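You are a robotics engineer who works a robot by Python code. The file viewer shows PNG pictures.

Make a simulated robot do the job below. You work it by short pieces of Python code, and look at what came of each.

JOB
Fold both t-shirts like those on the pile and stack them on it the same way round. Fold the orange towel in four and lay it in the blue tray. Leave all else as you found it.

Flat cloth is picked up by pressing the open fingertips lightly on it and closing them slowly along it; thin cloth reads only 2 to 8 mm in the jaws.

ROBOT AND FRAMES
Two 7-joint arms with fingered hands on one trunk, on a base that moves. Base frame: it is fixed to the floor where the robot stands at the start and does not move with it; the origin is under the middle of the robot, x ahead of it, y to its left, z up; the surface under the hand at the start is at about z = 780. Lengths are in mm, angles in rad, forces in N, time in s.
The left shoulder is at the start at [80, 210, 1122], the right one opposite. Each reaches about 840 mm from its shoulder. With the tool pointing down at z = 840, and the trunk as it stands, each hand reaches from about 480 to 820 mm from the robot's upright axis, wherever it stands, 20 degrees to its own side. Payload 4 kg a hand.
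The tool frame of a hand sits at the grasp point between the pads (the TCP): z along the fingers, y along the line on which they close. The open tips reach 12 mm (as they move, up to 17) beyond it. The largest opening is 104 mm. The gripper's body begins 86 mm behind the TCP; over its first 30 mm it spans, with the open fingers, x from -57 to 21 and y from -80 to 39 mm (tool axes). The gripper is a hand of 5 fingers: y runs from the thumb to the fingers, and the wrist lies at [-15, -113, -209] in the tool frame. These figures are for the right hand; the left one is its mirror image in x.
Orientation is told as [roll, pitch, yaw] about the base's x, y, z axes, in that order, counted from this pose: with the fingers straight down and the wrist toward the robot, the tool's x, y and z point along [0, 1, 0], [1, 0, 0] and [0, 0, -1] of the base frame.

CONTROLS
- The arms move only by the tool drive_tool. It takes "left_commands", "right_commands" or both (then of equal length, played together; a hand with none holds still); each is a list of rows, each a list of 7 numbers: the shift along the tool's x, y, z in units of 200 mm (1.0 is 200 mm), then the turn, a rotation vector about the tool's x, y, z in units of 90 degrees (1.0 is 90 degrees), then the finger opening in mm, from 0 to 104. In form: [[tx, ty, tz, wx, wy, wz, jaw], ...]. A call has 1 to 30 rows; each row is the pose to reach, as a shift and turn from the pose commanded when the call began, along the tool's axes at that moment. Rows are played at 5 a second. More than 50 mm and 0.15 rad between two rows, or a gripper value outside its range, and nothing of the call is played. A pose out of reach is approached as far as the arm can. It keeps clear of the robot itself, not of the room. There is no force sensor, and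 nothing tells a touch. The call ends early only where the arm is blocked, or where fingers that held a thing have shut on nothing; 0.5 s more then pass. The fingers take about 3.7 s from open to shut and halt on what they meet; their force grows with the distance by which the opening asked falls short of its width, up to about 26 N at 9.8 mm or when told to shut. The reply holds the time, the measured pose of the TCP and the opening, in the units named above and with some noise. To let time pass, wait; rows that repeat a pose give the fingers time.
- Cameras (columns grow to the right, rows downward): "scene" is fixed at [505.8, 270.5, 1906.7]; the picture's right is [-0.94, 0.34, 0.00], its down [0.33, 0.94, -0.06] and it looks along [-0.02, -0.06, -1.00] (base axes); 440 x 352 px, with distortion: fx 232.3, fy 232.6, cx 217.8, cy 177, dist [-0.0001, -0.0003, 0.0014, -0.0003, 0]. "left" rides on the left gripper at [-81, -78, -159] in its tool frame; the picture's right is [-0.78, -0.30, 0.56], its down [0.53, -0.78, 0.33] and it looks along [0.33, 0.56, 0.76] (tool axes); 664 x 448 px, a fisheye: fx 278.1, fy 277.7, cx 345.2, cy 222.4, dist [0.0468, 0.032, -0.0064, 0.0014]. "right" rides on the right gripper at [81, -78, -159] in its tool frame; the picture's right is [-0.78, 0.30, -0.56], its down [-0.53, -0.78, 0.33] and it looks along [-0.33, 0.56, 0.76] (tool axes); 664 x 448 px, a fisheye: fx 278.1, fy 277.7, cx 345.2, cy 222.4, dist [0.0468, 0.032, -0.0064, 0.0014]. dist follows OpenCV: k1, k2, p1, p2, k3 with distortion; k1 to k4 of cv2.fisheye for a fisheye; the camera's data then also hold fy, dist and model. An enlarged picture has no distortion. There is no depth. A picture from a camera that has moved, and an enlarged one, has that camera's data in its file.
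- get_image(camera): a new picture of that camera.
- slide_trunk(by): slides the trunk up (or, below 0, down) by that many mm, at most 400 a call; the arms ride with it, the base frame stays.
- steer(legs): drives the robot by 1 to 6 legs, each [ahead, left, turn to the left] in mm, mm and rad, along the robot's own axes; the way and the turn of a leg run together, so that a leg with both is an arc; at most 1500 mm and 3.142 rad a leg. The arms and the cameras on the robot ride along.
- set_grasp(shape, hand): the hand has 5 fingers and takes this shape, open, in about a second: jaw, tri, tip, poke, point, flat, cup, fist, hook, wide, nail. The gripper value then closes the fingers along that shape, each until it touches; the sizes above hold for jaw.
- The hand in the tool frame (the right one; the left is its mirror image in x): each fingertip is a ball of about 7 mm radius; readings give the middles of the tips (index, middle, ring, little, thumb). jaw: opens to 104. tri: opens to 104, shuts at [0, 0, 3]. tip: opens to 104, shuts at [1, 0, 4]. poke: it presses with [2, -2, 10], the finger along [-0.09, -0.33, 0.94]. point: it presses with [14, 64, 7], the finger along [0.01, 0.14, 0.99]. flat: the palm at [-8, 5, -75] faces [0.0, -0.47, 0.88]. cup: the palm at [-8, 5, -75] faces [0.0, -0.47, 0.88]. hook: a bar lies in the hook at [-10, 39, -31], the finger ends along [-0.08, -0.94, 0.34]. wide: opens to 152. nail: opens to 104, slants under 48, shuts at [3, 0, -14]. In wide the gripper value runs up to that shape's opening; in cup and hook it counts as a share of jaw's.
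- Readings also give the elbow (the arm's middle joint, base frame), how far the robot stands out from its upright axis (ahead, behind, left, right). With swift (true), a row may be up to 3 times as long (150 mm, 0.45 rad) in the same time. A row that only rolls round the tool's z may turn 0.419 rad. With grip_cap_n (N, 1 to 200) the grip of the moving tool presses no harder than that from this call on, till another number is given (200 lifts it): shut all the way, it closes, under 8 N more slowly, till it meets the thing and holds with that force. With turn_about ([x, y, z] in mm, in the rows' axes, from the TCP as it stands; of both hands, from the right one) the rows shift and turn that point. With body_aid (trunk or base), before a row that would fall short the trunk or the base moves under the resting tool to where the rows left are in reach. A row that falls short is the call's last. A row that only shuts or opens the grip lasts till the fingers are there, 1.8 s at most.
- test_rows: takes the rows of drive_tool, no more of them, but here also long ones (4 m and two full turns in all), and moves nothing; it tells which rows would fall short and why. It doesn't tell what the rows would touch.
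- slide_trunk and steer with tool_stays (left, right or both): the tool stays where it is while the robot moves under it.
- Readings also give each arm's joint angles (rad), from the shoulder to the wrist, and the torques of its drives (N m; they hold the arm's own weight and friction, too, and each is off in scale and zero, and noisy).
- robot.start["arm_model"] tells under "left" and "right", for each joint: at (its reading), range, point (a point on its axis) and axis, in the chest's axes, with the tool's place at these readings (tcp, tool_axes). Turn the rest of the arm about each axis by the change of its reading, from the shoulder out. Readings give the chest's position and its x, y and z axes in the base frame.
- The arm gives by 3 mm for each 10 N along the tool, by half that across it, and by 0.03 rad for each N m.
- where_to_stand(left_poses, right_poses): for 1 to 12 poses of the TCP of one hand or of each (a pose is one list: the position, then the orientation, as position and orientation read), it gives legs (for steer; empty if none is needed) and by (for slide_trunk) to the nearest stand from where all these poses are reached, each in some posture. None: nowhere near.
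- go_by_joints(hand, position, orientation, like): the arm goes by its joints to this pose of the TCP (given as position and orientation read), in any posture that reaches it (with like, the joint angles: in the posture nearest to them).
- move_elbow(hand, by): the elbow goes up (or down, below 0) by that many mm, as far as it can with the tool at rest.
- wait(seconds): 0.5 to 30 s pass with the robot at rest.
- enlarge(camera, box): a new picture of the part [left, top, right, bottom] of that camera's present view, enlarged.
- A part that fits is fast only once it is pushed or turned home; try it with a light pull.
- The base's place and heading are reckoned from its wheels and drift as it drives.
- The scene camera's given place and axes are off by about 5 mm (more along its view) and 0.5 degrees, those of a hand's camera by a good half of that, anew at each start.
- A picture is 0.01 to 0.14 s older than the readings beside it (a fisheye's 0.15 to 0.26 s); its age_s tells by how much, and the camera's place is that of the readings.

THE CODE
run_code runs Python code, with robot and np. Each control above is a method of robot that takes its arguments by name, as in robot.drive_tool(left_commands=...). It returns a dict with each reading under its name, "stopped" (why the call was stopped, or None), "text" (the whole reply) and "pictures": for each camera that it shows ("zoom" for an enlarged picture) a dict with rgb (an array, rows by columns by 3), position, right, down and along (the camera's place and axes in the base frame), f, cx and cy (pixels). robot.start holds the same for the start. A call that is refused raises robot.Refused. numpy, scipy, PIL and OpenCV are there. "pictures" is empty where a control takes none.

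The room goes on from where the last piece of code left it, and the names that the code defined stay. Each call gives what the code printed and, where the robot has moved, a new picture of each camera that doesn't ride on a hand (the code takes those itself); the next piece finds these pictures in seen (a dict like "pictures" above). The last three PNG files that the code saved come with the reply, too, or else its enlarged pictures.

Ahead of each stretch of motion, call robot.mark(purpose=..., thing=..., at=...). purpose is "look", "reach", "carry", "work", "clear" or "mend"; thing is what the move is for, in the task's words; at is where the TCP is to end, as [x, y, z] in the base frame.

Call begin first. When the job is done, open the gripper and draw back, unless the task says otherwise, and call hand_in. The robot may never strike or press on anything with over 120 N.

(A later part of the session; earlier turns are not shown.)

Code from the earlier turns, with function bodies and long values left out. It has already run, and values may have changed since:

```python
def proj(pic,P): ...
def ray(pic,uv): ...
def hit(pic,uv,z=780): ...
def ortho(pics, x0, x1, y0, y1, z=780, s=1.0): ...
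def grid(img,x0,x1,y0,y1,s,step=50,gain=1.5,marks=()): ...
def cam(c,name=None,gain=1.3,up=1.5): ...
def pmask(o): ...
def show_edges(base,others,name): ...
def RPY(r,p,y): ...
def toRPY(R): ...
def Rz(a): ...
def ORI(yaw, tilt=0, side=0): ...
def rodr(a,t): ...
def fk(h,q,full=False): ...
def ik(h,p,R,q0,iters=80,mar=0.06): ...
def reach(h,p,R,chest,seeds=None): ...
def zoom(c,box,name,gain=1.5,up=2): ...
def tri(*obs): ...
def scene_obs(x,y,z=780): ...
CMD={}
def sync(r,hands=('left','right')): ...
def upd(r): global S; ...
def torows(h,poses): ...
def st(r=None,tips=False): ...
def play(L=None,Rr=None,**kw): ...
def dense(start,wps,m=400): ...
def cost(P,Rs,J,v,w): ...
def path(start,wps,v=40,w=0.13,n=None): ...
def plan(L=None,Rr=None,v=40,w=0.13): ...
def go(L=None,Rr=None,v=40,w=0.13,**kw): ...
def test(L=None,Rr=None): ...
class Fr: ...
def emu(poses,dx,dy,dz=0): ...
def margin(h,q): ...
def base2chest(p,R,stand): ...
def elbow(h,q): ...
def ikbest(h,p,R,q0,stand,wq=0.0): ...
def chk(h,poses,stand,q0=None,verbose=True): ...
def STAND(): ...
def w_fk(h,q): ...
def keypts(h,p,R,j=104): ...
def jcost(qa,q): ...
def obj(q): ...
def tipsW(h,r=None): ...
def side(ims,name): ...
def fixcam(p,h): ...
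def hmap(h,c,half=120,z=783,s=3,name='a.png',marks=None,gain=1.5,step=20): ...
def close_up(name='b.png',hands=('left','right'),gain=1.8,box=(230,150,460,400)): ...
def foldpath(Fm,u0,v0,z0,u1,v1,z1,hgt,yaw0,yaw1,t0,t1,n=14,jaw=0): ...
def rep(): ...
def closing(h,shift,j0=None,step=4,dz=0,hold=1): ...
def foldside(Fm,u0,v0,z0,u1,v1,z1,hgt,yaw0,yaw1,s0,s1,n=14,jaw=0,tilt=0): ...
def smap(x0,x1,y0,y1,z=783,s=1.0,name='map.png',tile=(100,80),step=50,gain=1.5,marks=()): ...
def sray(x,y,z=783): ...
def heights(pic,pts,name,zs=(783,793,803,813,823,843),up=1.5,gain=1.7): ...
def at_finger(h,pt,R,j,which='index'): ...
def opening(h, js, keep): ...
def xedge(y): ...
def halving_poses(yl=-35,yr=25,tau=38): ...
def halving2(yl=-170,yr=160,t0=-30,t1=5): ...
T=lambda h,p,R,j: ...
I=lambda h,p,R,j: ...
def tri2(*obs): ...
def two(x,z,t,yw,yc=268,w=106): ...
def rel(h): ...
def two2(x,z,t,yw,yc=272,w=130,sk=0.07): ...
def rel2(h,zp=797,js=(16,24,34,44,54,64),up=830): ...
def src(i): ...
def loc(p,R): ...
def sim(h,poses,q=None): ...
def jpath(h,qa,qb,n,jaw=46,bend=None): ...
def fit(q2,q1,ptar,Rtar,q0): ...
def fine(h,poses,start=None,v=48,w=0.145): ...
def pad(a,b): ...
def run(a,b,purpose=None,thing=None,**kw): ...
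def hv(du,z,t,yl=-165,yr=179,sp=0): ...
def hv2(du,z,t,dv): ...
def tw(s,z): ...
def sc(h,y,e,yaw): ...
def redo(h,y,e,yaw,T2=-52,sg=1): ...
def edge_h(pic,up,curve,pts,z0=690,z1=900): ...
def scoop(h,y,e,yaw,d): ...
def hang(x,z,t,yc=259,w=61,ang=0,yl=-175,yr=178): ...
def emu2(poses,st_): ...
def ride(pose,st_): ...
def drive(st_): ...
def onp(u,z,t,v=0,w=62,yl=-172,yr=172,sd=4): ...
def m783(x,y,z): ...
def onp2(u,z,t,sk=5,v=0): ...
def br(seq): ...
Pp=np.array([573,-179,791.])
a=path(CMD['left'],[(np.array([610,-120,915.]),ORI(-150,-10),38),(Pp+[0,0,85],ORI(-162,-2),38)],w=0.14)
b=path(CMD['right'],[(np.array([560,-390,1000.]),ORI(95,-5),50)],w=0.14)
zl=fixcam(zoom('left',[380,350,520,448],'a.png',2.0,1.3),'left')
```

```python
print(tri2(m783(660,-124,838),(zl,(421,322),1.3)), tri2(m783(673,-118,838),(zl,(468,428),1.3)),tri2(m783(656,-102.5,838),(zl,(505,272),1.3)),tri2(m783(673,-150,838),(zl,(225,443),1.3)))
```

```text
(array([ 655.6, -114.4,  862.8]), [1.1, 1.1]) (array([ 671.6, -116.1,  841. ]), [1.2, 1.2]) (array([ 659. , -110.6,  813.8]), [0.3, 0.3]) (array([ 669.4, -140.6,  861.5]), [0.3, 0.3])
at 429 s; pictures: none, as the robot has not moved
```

```python
Rp=ORI(-168,-6)
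a=path(CMD['left'],[I('left',[630,-140,895],Rp,24),I('left',[664,-120,878],Rp,16)],v=35)+[I('left',p,Rp,16) for p in ([665,-119,862],[667,-118,850],[670,-117,841],[675,-116,837],[681,-115,836],[681,-115,850],[676,-118,880])]
a+=path(a[-1],[(np.array([610,-160,895.]),ORI(-164,-3),34),(Pp+[0,0,60],ORI(-162,-1),38)],v=35)
if run(a,None,'work','folded purple t-shirt'):
    rep(); pl=fixcam(cam('left','l.png',1.8),'left'); hmap('left',(565,-175),half=70,z=800,s=4,name='a.png'); o,_=smap(500,920,-330,-10,z=838,s=2,step=20,tile=(64,56))
```

```text
16 rows
l z 850.3 err [-0.4 -0.6 -0.7] g 39.5 tipz [846.5 845.2 850.  861.3 848.7] tq [-0.61, 11.99, 4.98, 0.74, 0.73, 0.07, -0.03]
r z 1000.2 err [-0.4 -0.4  0.2] g 49.4 tipz [ 994.1  994.3  997.9 1009.3 1000.2] tq [1.17, 11.11, 4.94, -0.71, 0.72, 0.0, 0.17]
at 433 s; pictures: scene, l.png, a.png, map.png
```

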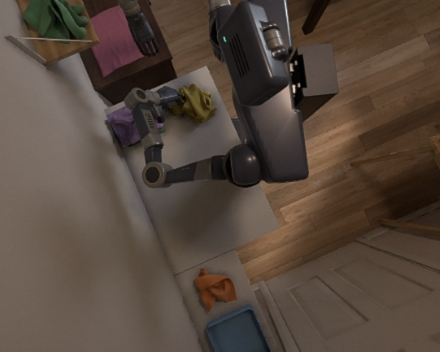

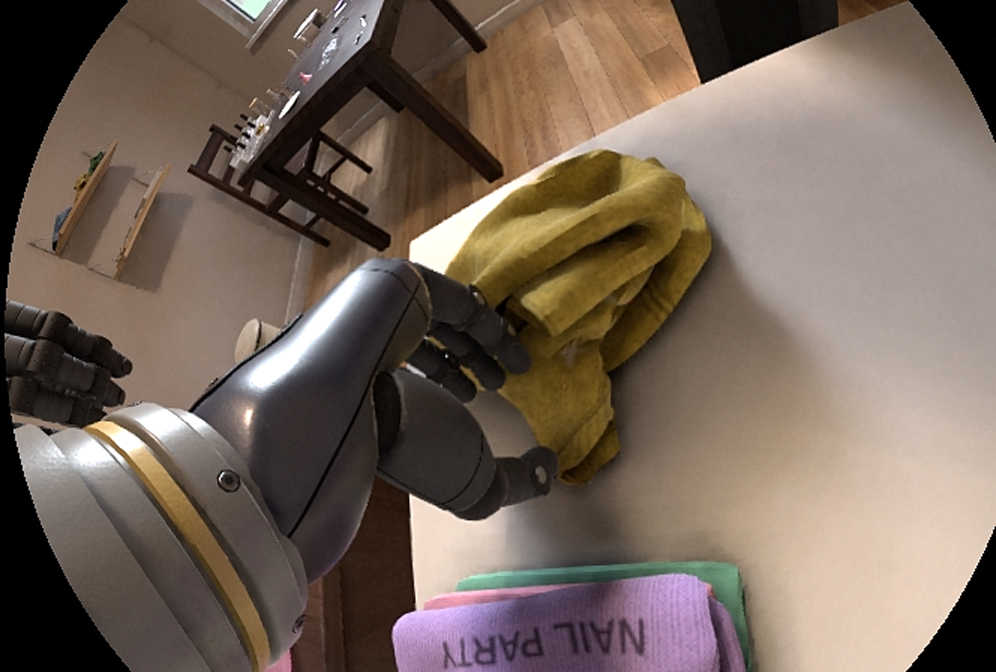

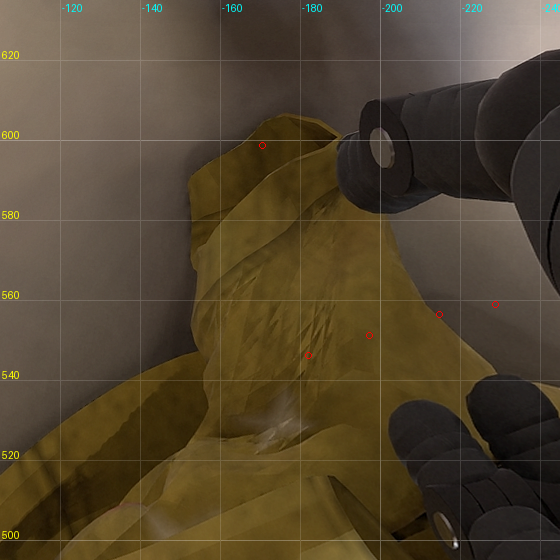

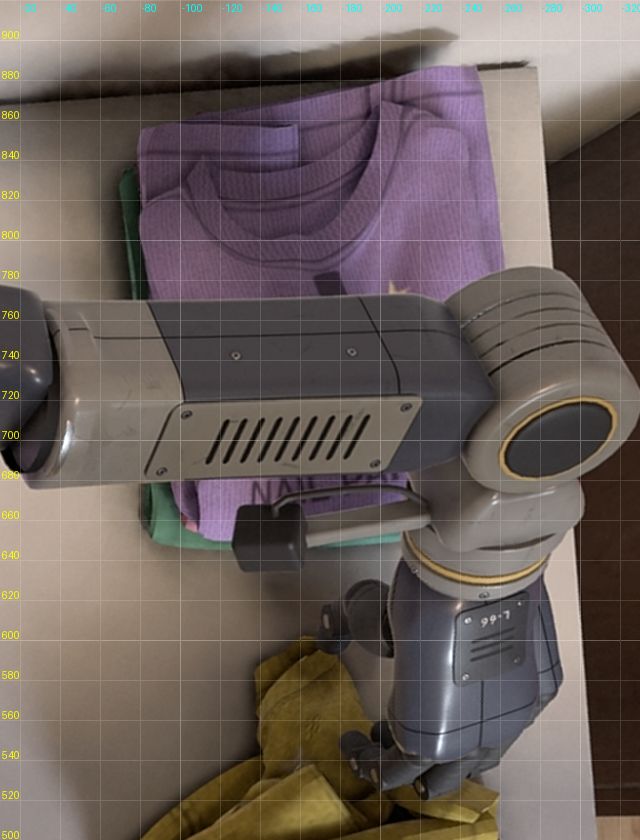

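```python
Pp=np.array([570,-179,791.]); Ry=ORI(-162,0)
a=path(CMD['left'],[(Pp+[0,0,10],Ry,38)],v=20)+[(Pp,Ry,38)]
if run(a,None,'reach','yellow t-shirt collar',grip_cap_n=8):
    play(closing('left',[0,0,0]),None,grip_cap_n=10); rep()
    a=path(CMD['left'],[(np.array([560,-175,850.]),ORI(-158,0),0),(np.array([530,-150,1000.]),ORI(-125,5),0),(np.array([540,-90,1160.]),ORI(-85,22),0),(np.array([610,30,1295.]),ORI(-45,42),0)],v=35,w=0.13)
    b=path(CMD['right'],[(np.array([500,-380,1010.]),ORI(70,0),50)],n=10)
    if run(a,b,'work','yellow t-shirt'):
        st(); cam('left','l.png',1.6); cam('right','r.png',1.6); o,_=smap(600,920,-330,-10,z=838,s=2.5,step=20,tile=(64,56))
```

```text
4 rows
l z 796.8 err [-3.5 -1.6  5.8] g 15.1 tipz [794.7 793.8 797.2 809.2 796.4] tq [1.34, 9.7, 0.6, -1.25, -1.81, 0.1, -0.19]
r z 1000.5 err [-1.  -0.1  0.5] g 49.4 tipz [ 994.4  994.6  998.2 1009.6 1000.5] tq [1.07, 11.41, 4.92, -0.69, 0.71, -0.01, 0.16]
19 rows
left [ 608.8   30.4 1294.5] rpy [  0.  -42.1 -45.2] grip 9.6 err [-1.2  0.4 -0.5] q [ 0.66  1.83 -0.21  2.28  1.39 -1.82  1.01] elb [ 677.  346. 1226.]
right [ 500.1 -379.9 1009.7] rpy [ 0.1  0.2 69.9] grip 49.4 err [ 0.1  0.1 -0.3] q [ 1.71  1.75 -1.53  1.75  2.39 -1.49 -1.44] elb [ 176. -449. 1221.]
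t 442.5 base [280.8, 38.7, -0.25] chest [281.3, 38.9, 1167.8] stopped None
at 444 s; pictures: scene, l.png, r.png, map.png
```

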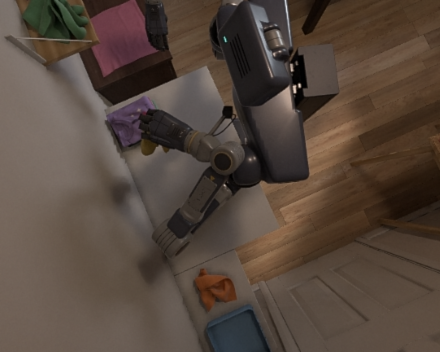

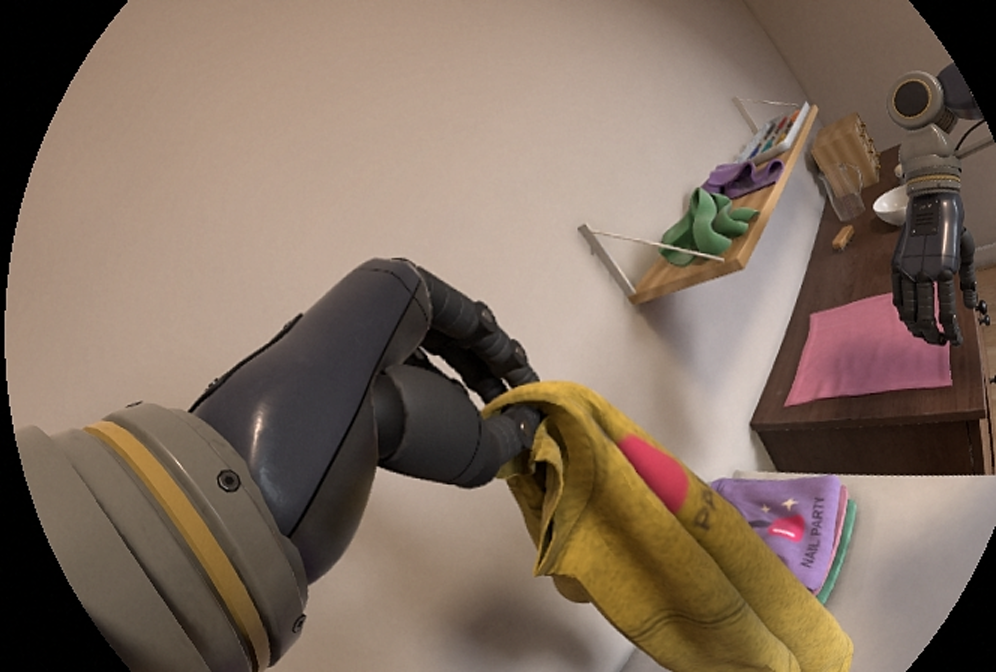

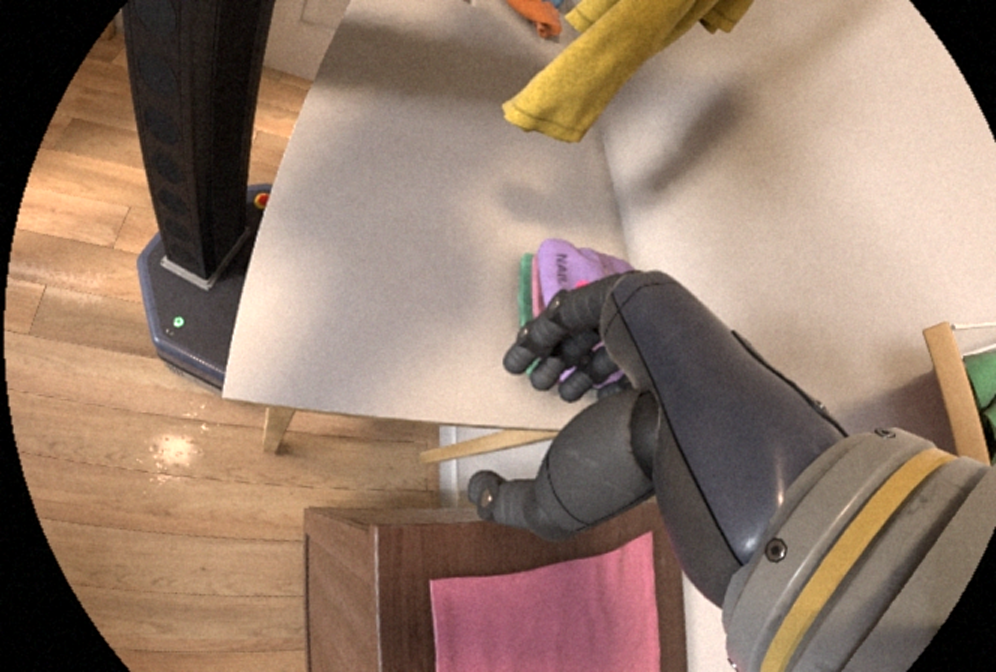

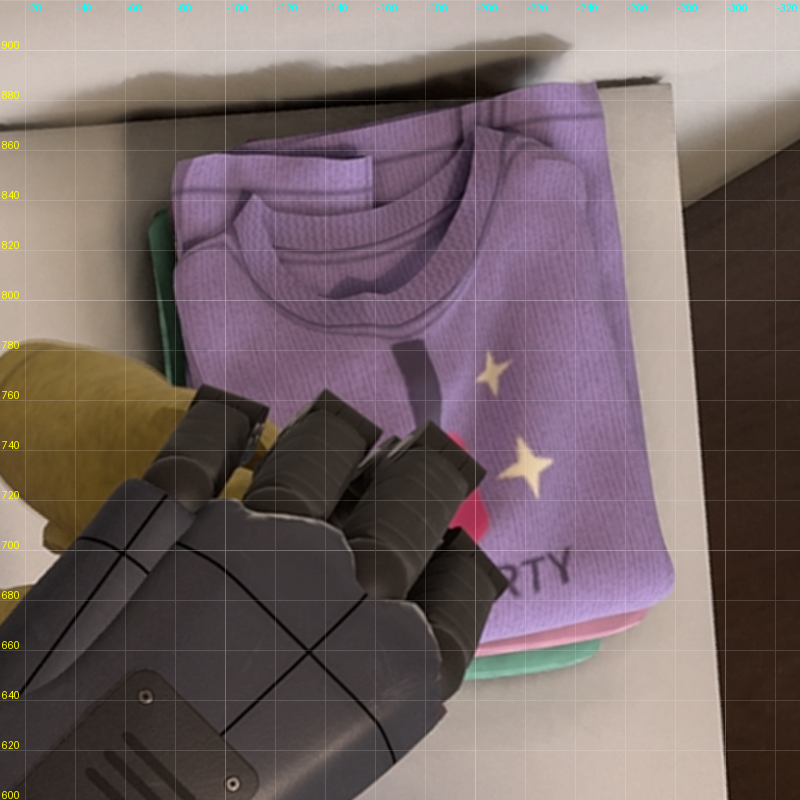

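```python
robot.mark(purpose='carry',thing='yellow t-shirt',at=[440,332,1295])
r=drive((120,255,0)); st()
pl=fixcam(cam('left','l.png',1.6),'left'); pr=fixcam(cam('right','r.png',1.6),'right'); o,_=smap(250,950,-350,600,s=1.0)
```

```text
base [117.9, 257.0, -0.0] None
left [ 439.1  326.4 1294. ] rpy [  0.1 -42.1 -31.2] grip 9.1 err [0. 0. 0.] q [ 0.49  1.79 -0.18  2.28  1.3  -1.98  0.98] elb [ 458.  609. 1215.]
right [ 433.1  -97.8 1009.9] rpy [ 0.1  0.2 83.9] grip 49.4 err [0. 0. 0.] q [ 1.71  1.75 -1.53  1.75  2.39 -1.49 -1.44] elb [ 136. -243. 1221.]
t 447.7 base [117.9, 257.0, -0.0] chest [119.4, 255.3, 1167.9] stopped None
at 450 s; pictures: scene, l.png, r.png, map.png
```

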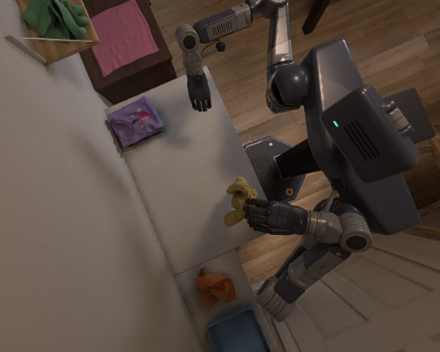

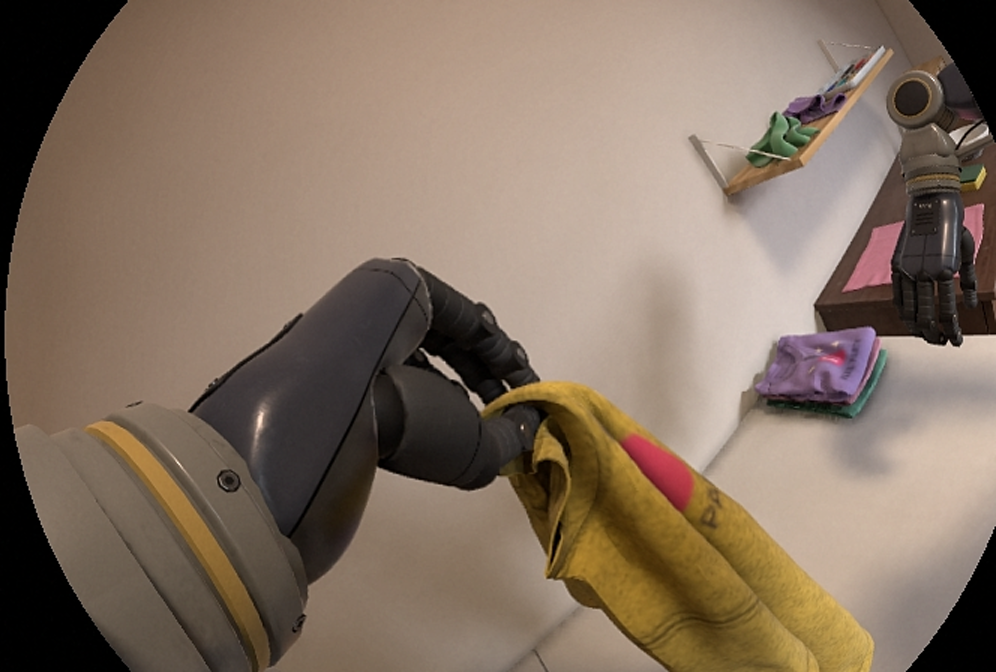

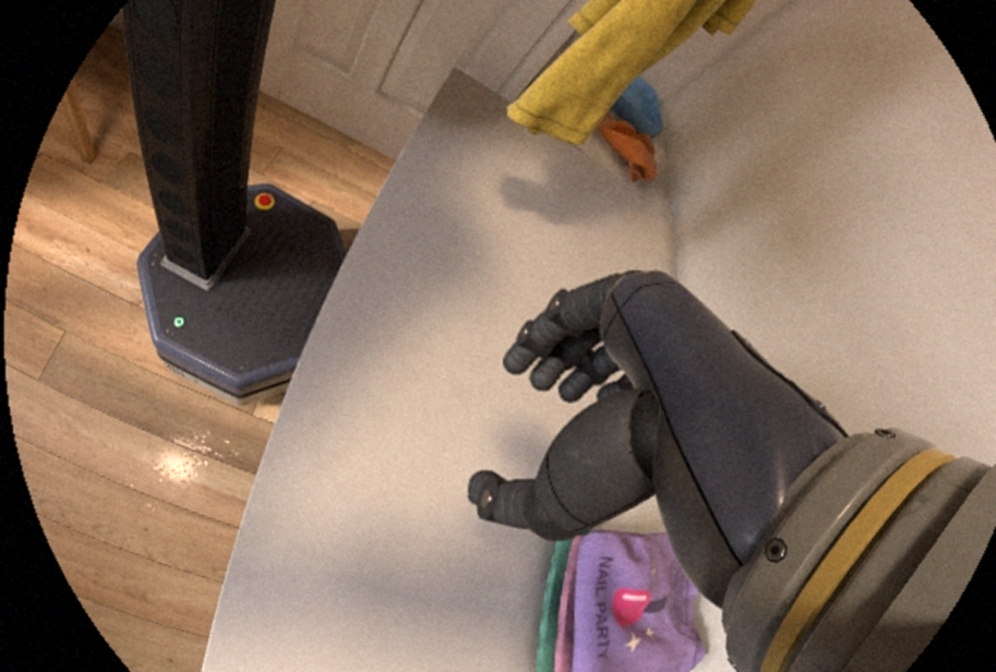

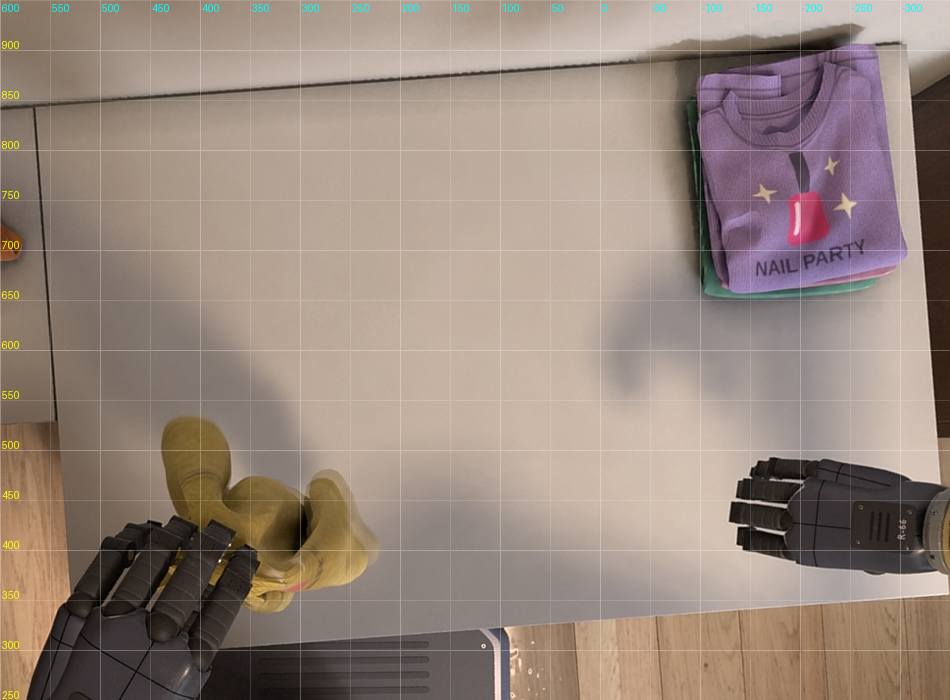

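```python
zoom('scene',[215,170,265,232],'a.png',2.2,2.2); zoom('left',[310,230,600,448],'l.png',1.8,1.3); zoom('right',[320,0,520,130],'r.png',1.5,1.3)
```

```text
at 452 s; pictures: a.png, l.png, r.png
```

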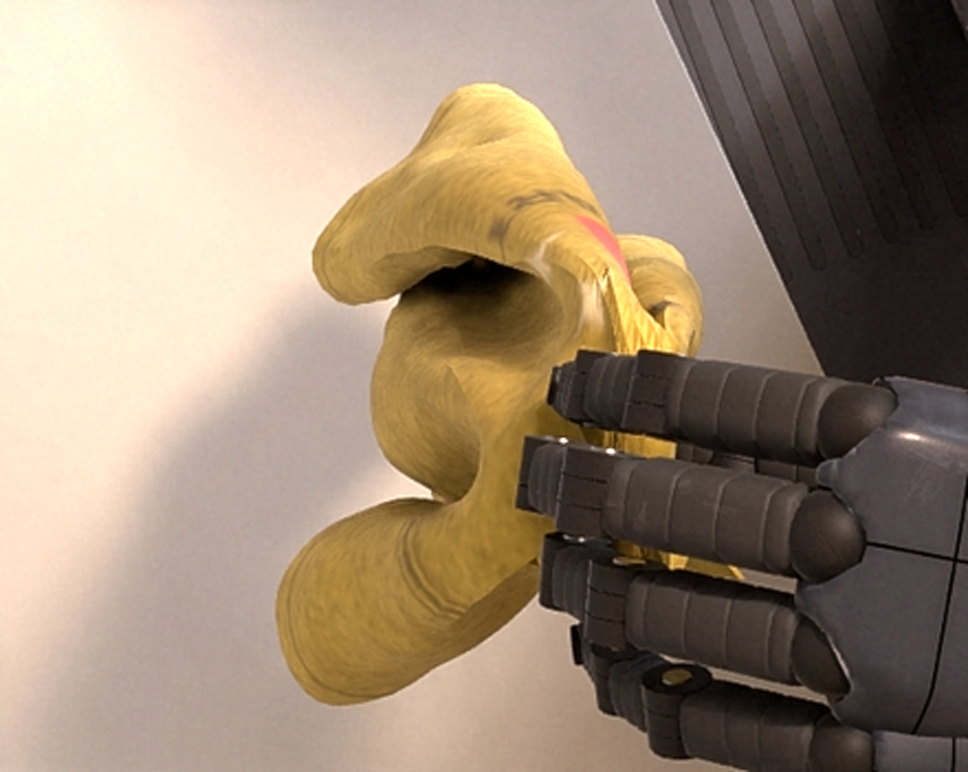

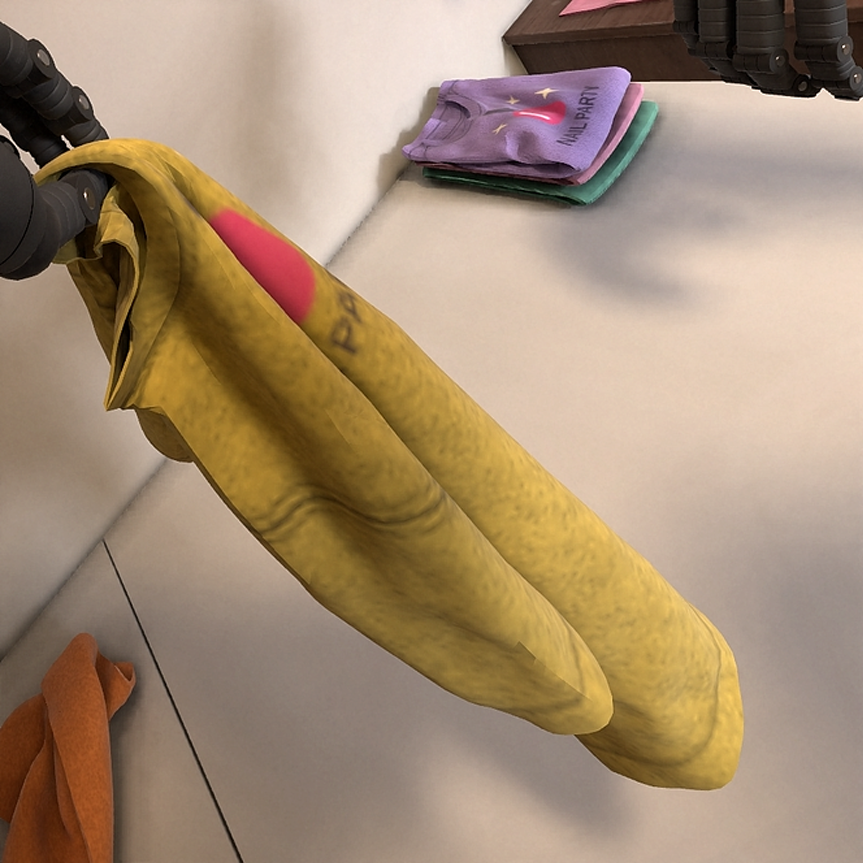

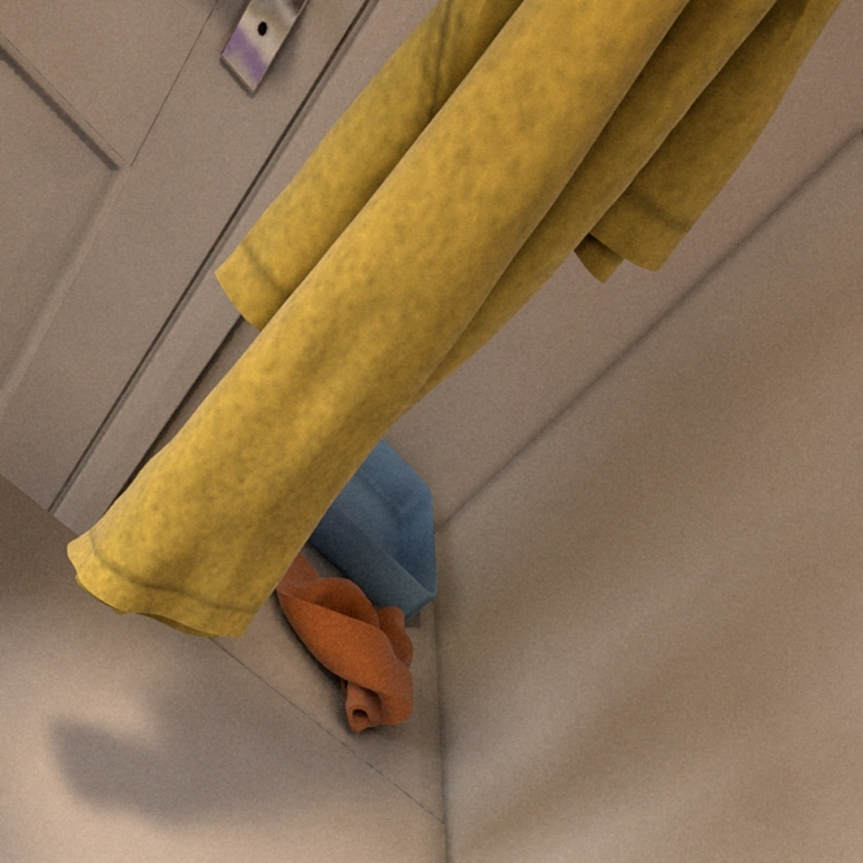

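```python
for yw,x0 in ((32,470),(32,520),(20,500)):
    W=[(np.array([x0,310,1280.]),ORI(0,38),0),(np.array([x0,290,1240.]),ORI(yw,32),0),(np.array([x0+50,280,1110.]),ORI(yw,28),0),(np.array([690,270,930.]),ORI(yw,24),0),(np.array([785,268,815.]),ORI(yw-6,22),0)]
    a=path(CMD['left'],W,v=32,w=0.11); t=test(a,None).split('\n')[0]; print(yw,x0,len(a),t[:200],[q.round(2) for q,ok in sim('left',a)][8::6])
    if t.startswith('every'): break
```

```text
32 470 27 left hand would fall short: row 2, 3, 4, 5, 6, 7, 8, 9, 10, 11, 12, 13, 14, 15, 16, 17, 18, 19, 20, 21, 22, 23, 24, 25, 26 (row 2: the arm would meet the robot's body; short by 9.0 mm and 0.105 rad; a [array([ 0.51,  2.14, -0.99,  2.09,  1.16, -1.99,  1.71]), array([-0.08,  2.14, -1.81,  1.88,  1.29, -1.99,  2.31]), array([-0.14,  1.85, -2.15,  1.5 ,  1.02, -1.66,  2.25]), array([-0.23,  1.45, -2.3 ,  0.84,  0.84, -1.16,  2.06])]
32 520 26 left hand would fall short: row 4, 5, 6, 7, 8, 9, 10, 11, 12, 13, 14, 15, 16, 17, 18 (row 4: the arm would meet the robot's body; short by 13.0 mm and 0.105 rad; another posture of the arm reaches the [array([ 0.38,  2.14, -1.14,  1.94,  1.05, -1.99,  1.67]), array([-0.07,  2.13, -1.81,  1.77,  1.21, -1.99,  2.19]), array([-0.13,  1.75, -2.12,  1.4 ,  0.92, -1.63,  2.19])]
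20 500 25 left hand would fall short: row 3, 4, 5, 6, 7, 8, 9, 10, 11, 12, 13, 14 (row 3: the arm would meet the robot's body; short by 13.0 mm and 0.105 rad; another posture of the arm reaches the last pose; w [array([ 0.36,  2.14, -1.15,  2.03,  1.12, -1.99,  1.76]), array([ 0.05,  1.99, -1.79,  1.92,  0.98, -1.87,  2.13]), array([ 0.01,  1.66, -2.09,  1.46,  0.68, -1.45,  2.08])]
at 452 s; pictures: scene
```

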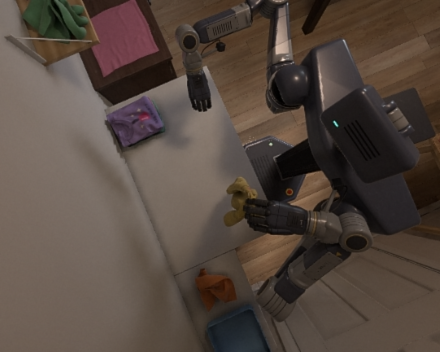

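```python
W=[(np.array([425,400,1270.]),ORI(-32,40),0),(np.array([410,425,1215.]),ORI(-30,36),0),(np.array([475,345,1085.]),ORI(-14,30),0),(np.array([590,255,930.]),ORI(8,25),0),(np.array([690,222,840.]),ORI(24,22),0),(np.array([785,218,815.]),ORI(28,22),0)]
a=path(CMD['left'],W,v=34,w=0.11)
b=path(CMD['right'],[(np.array([450,-60,960.]),ORI(50,0),50),(np.array([520,0,905.]),ORI(30,0),50)],n=len(a))
if run(a,b,'work','yellow t-shirt'):
    st(); pl=fixcam(cam('left','l.png',1.6),'left'); pr=fixcam(cam('right','r.png',1.6),'right'); o,_=smap(280,880,-30,560,s=1.5)
```

```text
NOT PLAYED left hand would fall short: row 3, 4, 5, 6, 7, 8, 9, 10, 11, 12, 13, 14, 15, 16, 17, 18, 19, 20, 21, 22, 23 (row 3: the arm would meet the robot's body; short by 22.0 mm and 0.017 rad; another posture of the arm reaches the last pose; with body_aid the robot looks for a place from which the rows are in reach)
at 452 s; pictures: scene
```

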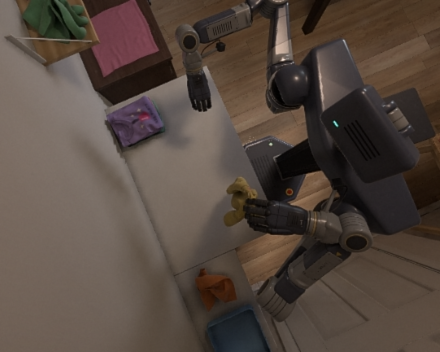

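```python
tail=[(np.array([600,255,930.]),ORI(8,25),0),(np.array([695,222,840.]),ORI(24,22),0),(np.array([785,218,815.]),ORI(28,22),0)]
opts=[[(np.array([470,380,1260.]),ORI(-40,40),0),(np.array([475,395,1205.]),ORI(-38,36),0),(np.array([520,330,1075.]),ORI(-18,30),0)],
      [(np.array([480,350,1260.]),ORI(-32,40),0),(np.array([490,360,1205.]),ORI(-30,36),0),(np.array([535,310,1075.]),ORI(-14,30),0)],
      [(np.array([450,360,1250.]),ORI(-45,35),0),(np.array([455,380,1200.]),ORI(-45,30),0),(np.array([520,320,1070.]),ORI(-22,25),0)],
      [(np.array([520,380,1260.]),ORI(-32,45),0),(np.array([520,400,1205.]),ORI(-28,40),0),(np.array([545,330,1075.]),ORI(-14,30),0)]]
for o_ in opts:
    a=path(CMD['left'],o_+tail,v=34,w=0.11); print(len(a),test(a,None).split('\n')[0][:200])
```

```text
21 left hand would fall short: row 7, 8, 9, 10, 11, 12, 13, 14, 15, 16, 17, 18, 19, 20, 21 (row 7: the arm would meet the robot's body; short by 30.0 mm and 0.07 rad; another posture of the arm reaches t
20 every row is in reach
21 every row is in reach
22 every row is in reach
at 452 s; pictures: scene
```

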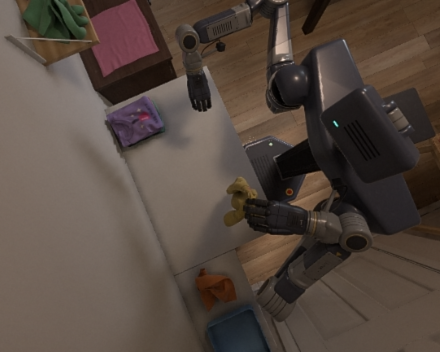

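```python
W=[(np.array([475,350,1255.]),ORI(-32,40),0),(np.array([485,360,1150.]),ORI(-28,34),0),(np.array([525,318,1065.]),ORI(-14,30),0),(np.array([615,255,930.]),ORI(8,25),0),(np.array([705,225,842.]),ORI(24,22),0),(np.array([795,220,815.]),ORI(28,22),0)]
a=path(CMD['left'],W,v=32,w=0.11)
if not test(a,None).startswith('every'): a=path(CMD['left'],opts[1]+tail,v=32,w=0.11); print('fallback')
b=path(CMD['right'],[(np.array([450,-60,960.]),ORI(60,0),50),(np.array([520,-10,905.]),ORI(40,0),50)],n=len(a))
if run(a,b,'work','yellow t-shirt'):
    st(); pl=fixcam(cam('left','l.png',1.6),'left'); pr=fixcam(cam('right','r.png',1.6),'right'); o,_=smap(280,880,-30,560,s=1.5)
```

```text
fallback
21 rows
left [785.3 217.4 815.1] rpy [ -0.1 -22.1  28.1] grip 9.1 err [ 0.3 -0.6  0.1] q [-0.35  1.1  -1.27  0.6  -0.   -1.33  1.7 ] elb [ 453.  393. 1026.]
right [520.1 -10.3 905.4] rpy [ 0.1  0.  40.2] grip 49.4 err [ 0.1 -0.3  0.4] q [ 1.45  1.79 -1.94  2.02  1.85 -0.52 -0.35] elb [ 213. -245. 1241.]
t 456.3 base [117.9, 256.9, -0.0] chest [120.5, 254.4, 1167.5] stopped None
at 456 s; pictures: scene, l.png, r.png, map.png
```

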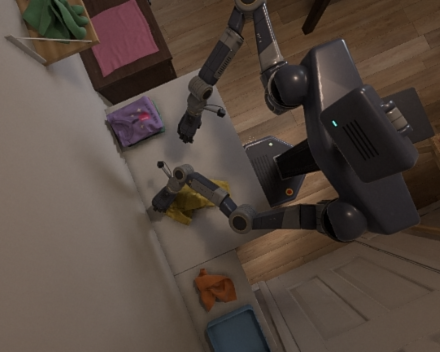

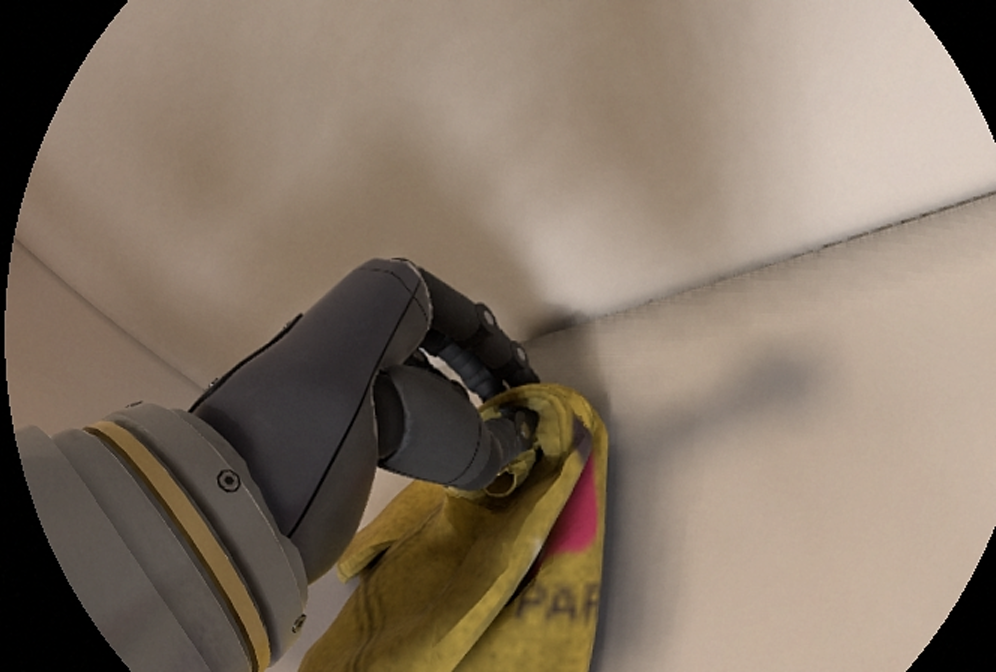

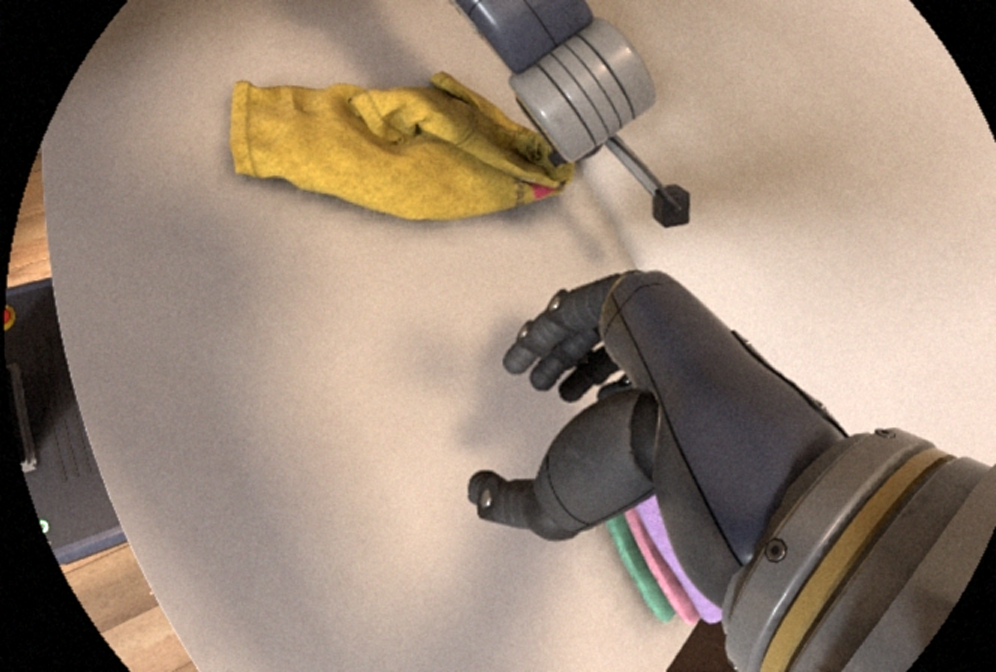

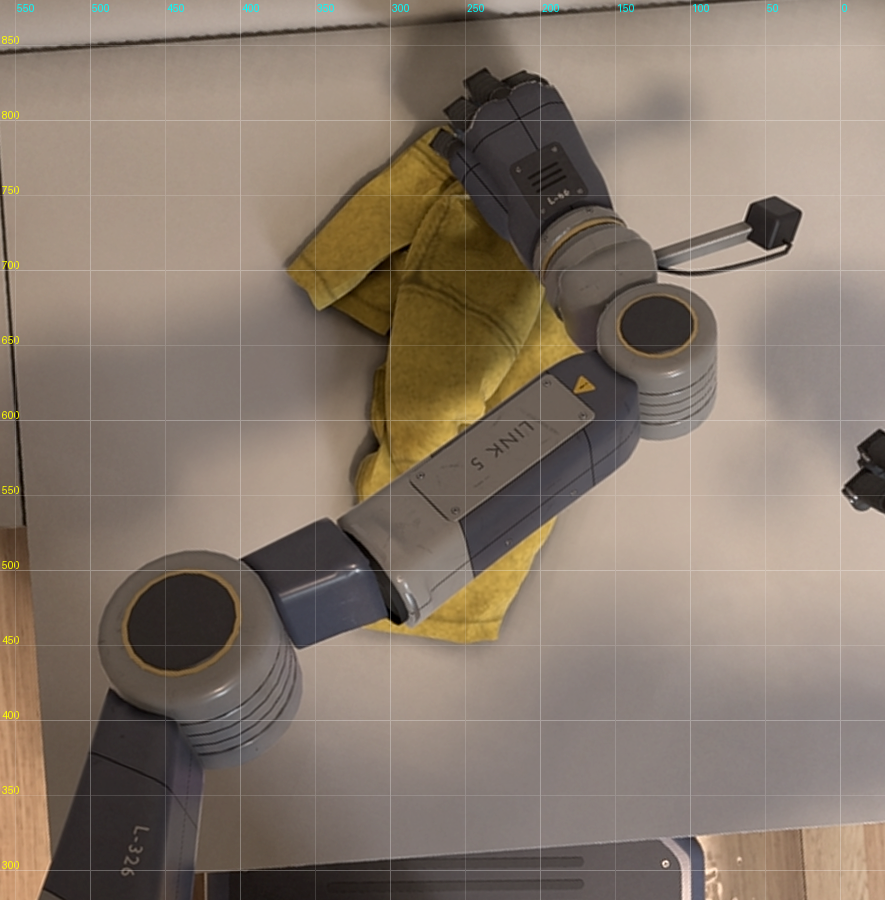

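```python
a=opening('left',(16,24,32),0)
a+=path(a[-1],[(np.array([780,230,860.]),ORI(20,18),36),(np.array([720,360,900.]),ORI(-20,8),46),(np.array([670,440,900.]),ORI(-45,2),46)],w=0.14)
if run(a,None,'clear','yellow t-shirt'):
    pl=fixcam(cam('left','l.png',1.6),'left'); zr=fixcam(zoom('right',[140,20,400,170],'r.png',1.5,1.4),'right'); o,_=smap(420,850,120,420,s=2.4,step=20,tile=(64,56))
```

```text
13 rows
at 461 s; pictures: scene, l.png, r.png, map.png
```

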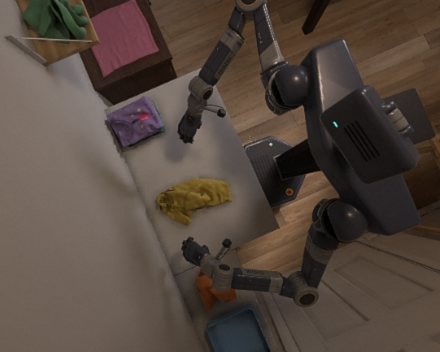

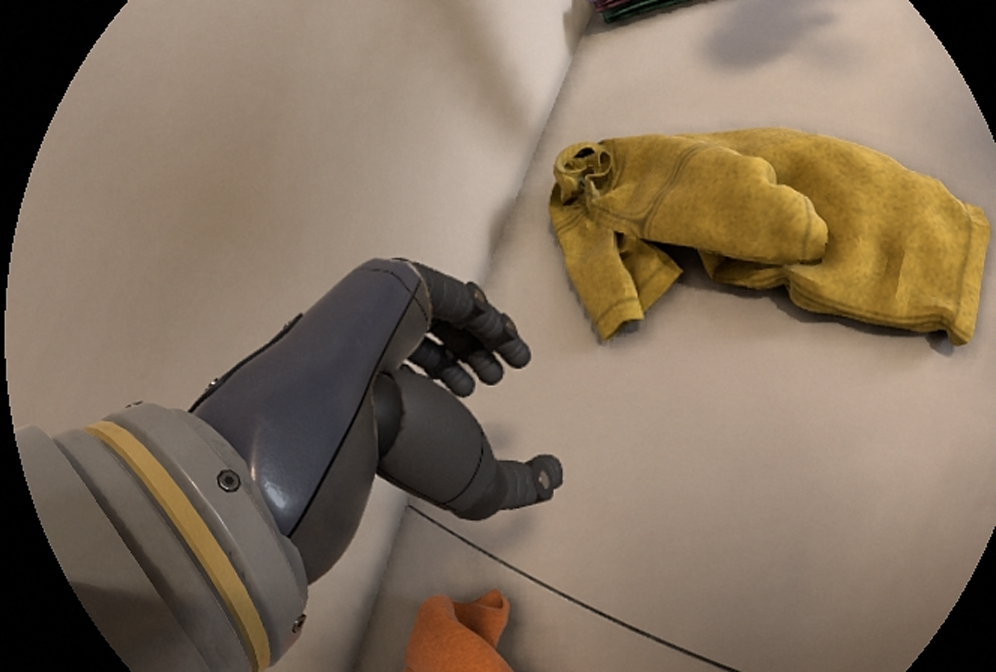

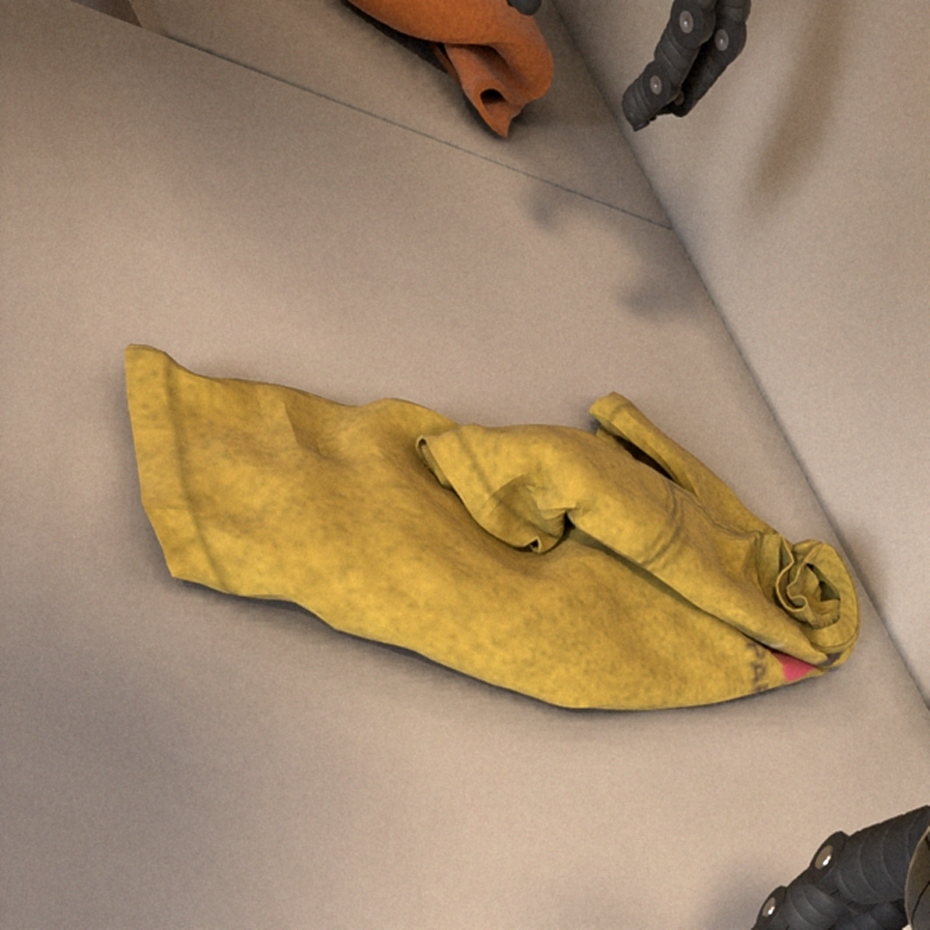

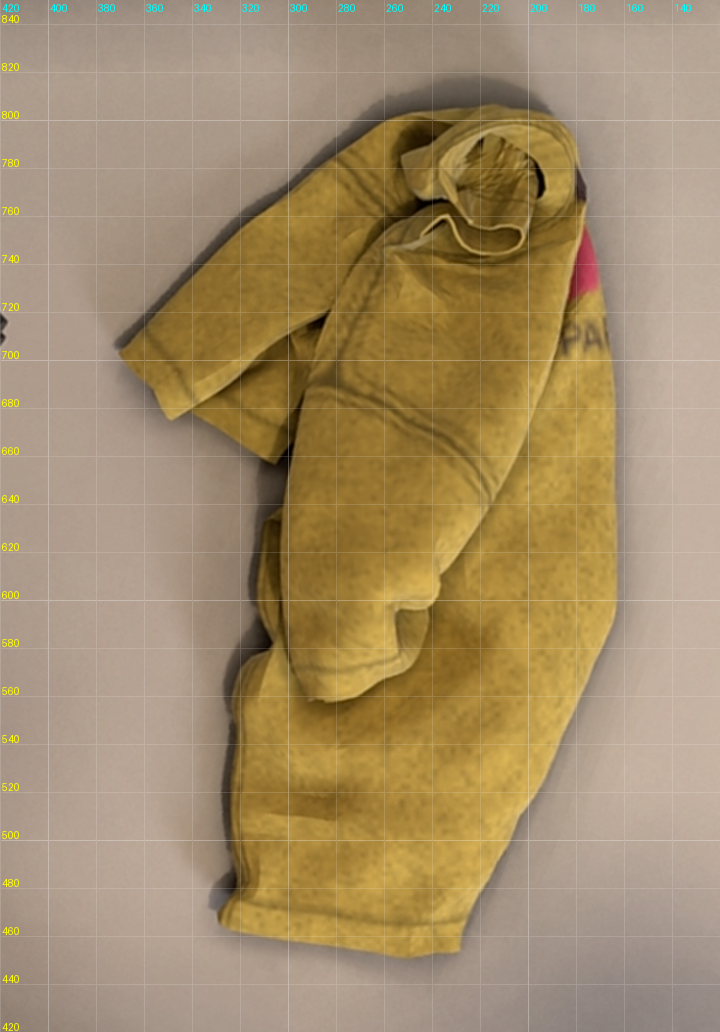

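```python
zl=fixcam(zoom('left',[385,110,575,245],'a.png',1.9,1.5),'left')
```

```text
at 461 s; pictures: a.png
```

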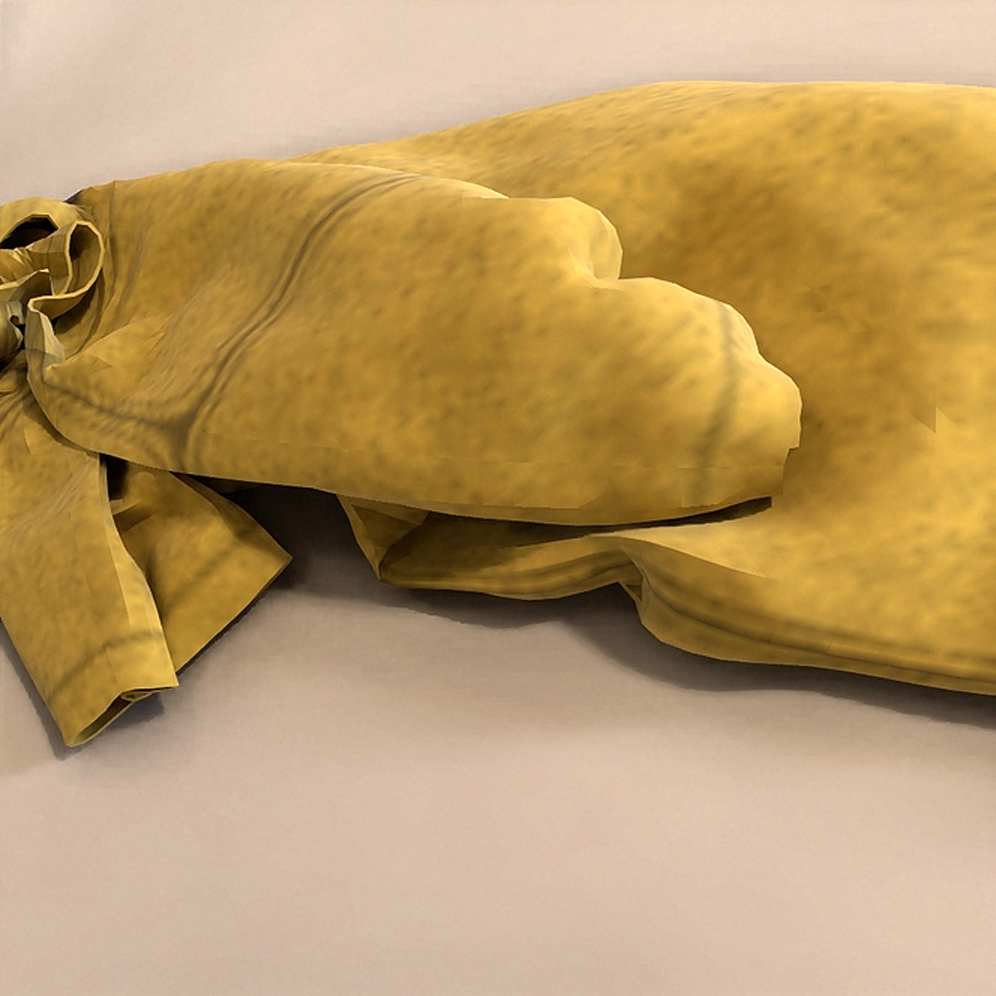

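```python
print('sleeve edge'); edge_h(zl,1.5,[(100,452),(180,472),(335,492),(430,510),(520,521),(600,526),(680,517),(772,496)],[(688,293),(665,298),(645,301),(620,303),(600,303),(580,301),(565,296)],770)
print('low fold'); print(tri2((634,305),(zl,(380,580),1.5)),tri2((657,305),(zl,(292,558),1.5)),tri2((703,371),(zl,(70,745),1.5)),tri2((675,350),(zl,(177,686),1.5)), tri2((572,320),(zl,(630,558),1.5)))
print('sleeve top',tri2((597,254),(zl,(600,280),1.5)))
```

```text
sleeve edge
(688, 293) [684. 292. 811.] 0.8
(665, 298) [661. 297. 814.] 1.0
(645, 301) [641. 300. 815.] 0.3
(620, 303) [617. 302. 811.] 0.4
(600, 303) [598. 302. 808.] 0.5
(580, 301) [579. 300. 807.] 0.8
(565, 296) [564. 295. 808.] 0.4
low fold
(array([635.7, 305.6, 781.9]), [1.7, 1.7]) (array([657. , 305.2, 790.5]), [1.1, 1.1]) (array([701.1, 369.9, 794.5]), [0.0, 0.0]) (array([673.3, 349.2, 799.2]), [0.7, 0.7]) (array([575. , 318.4, 824.6]), [5.3, 5.3])
sleeve top (array([595.4, 254.6, 828.4]), [1.8, 1.8])
at 461 s; pictures: none, as the robot has not moved
```

```python
Rk=ORI(92,-33)
b=path(CMD['right'],[(np.array([590,150,905.]),ORI(70,-12),60),I('right',[622,300,880],ORI(88,-28),68),I('right',[623,326,835],Rk,70),I('right',[623,324,803],Rk,70)],v=40,w=0.14)
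b+=path(b[-1],[I('right',[623,300,800],Rk,68),I('right',[623,283,802],Rk,62)],v=12)
a=path(CMD['left'],[(np.array([690,470,905.]),ORI(-50,2),46)],n=6)
if run(a,b,'reach','yellow t-shirt right sleeve',grip_cap_n=8):
    rep(); zoom('right',[220,150,440,370],'a.png',2.0,1.2); cam('left','l.png',1.6)
```

```text
14 rows
l z 905.8 err [ 0.8 -0.4  0.8] g 43.9 tipz [903.4 903.4 906.9 918.4 901.8] tq [-0.49, 12.13, 5.1, 2.22, 0.34, 0.69, 0.08]
r z 826.5 err [-0.4  0.4  0.2] g 61.1 tipz [801.2 802.2 805.4 814.  844.6] tq [1.36, 15.76, 4.31, -0.34, -0.05, 0.27, 0.18]
at 465 s; pictures: scene, a.png, l.png
```

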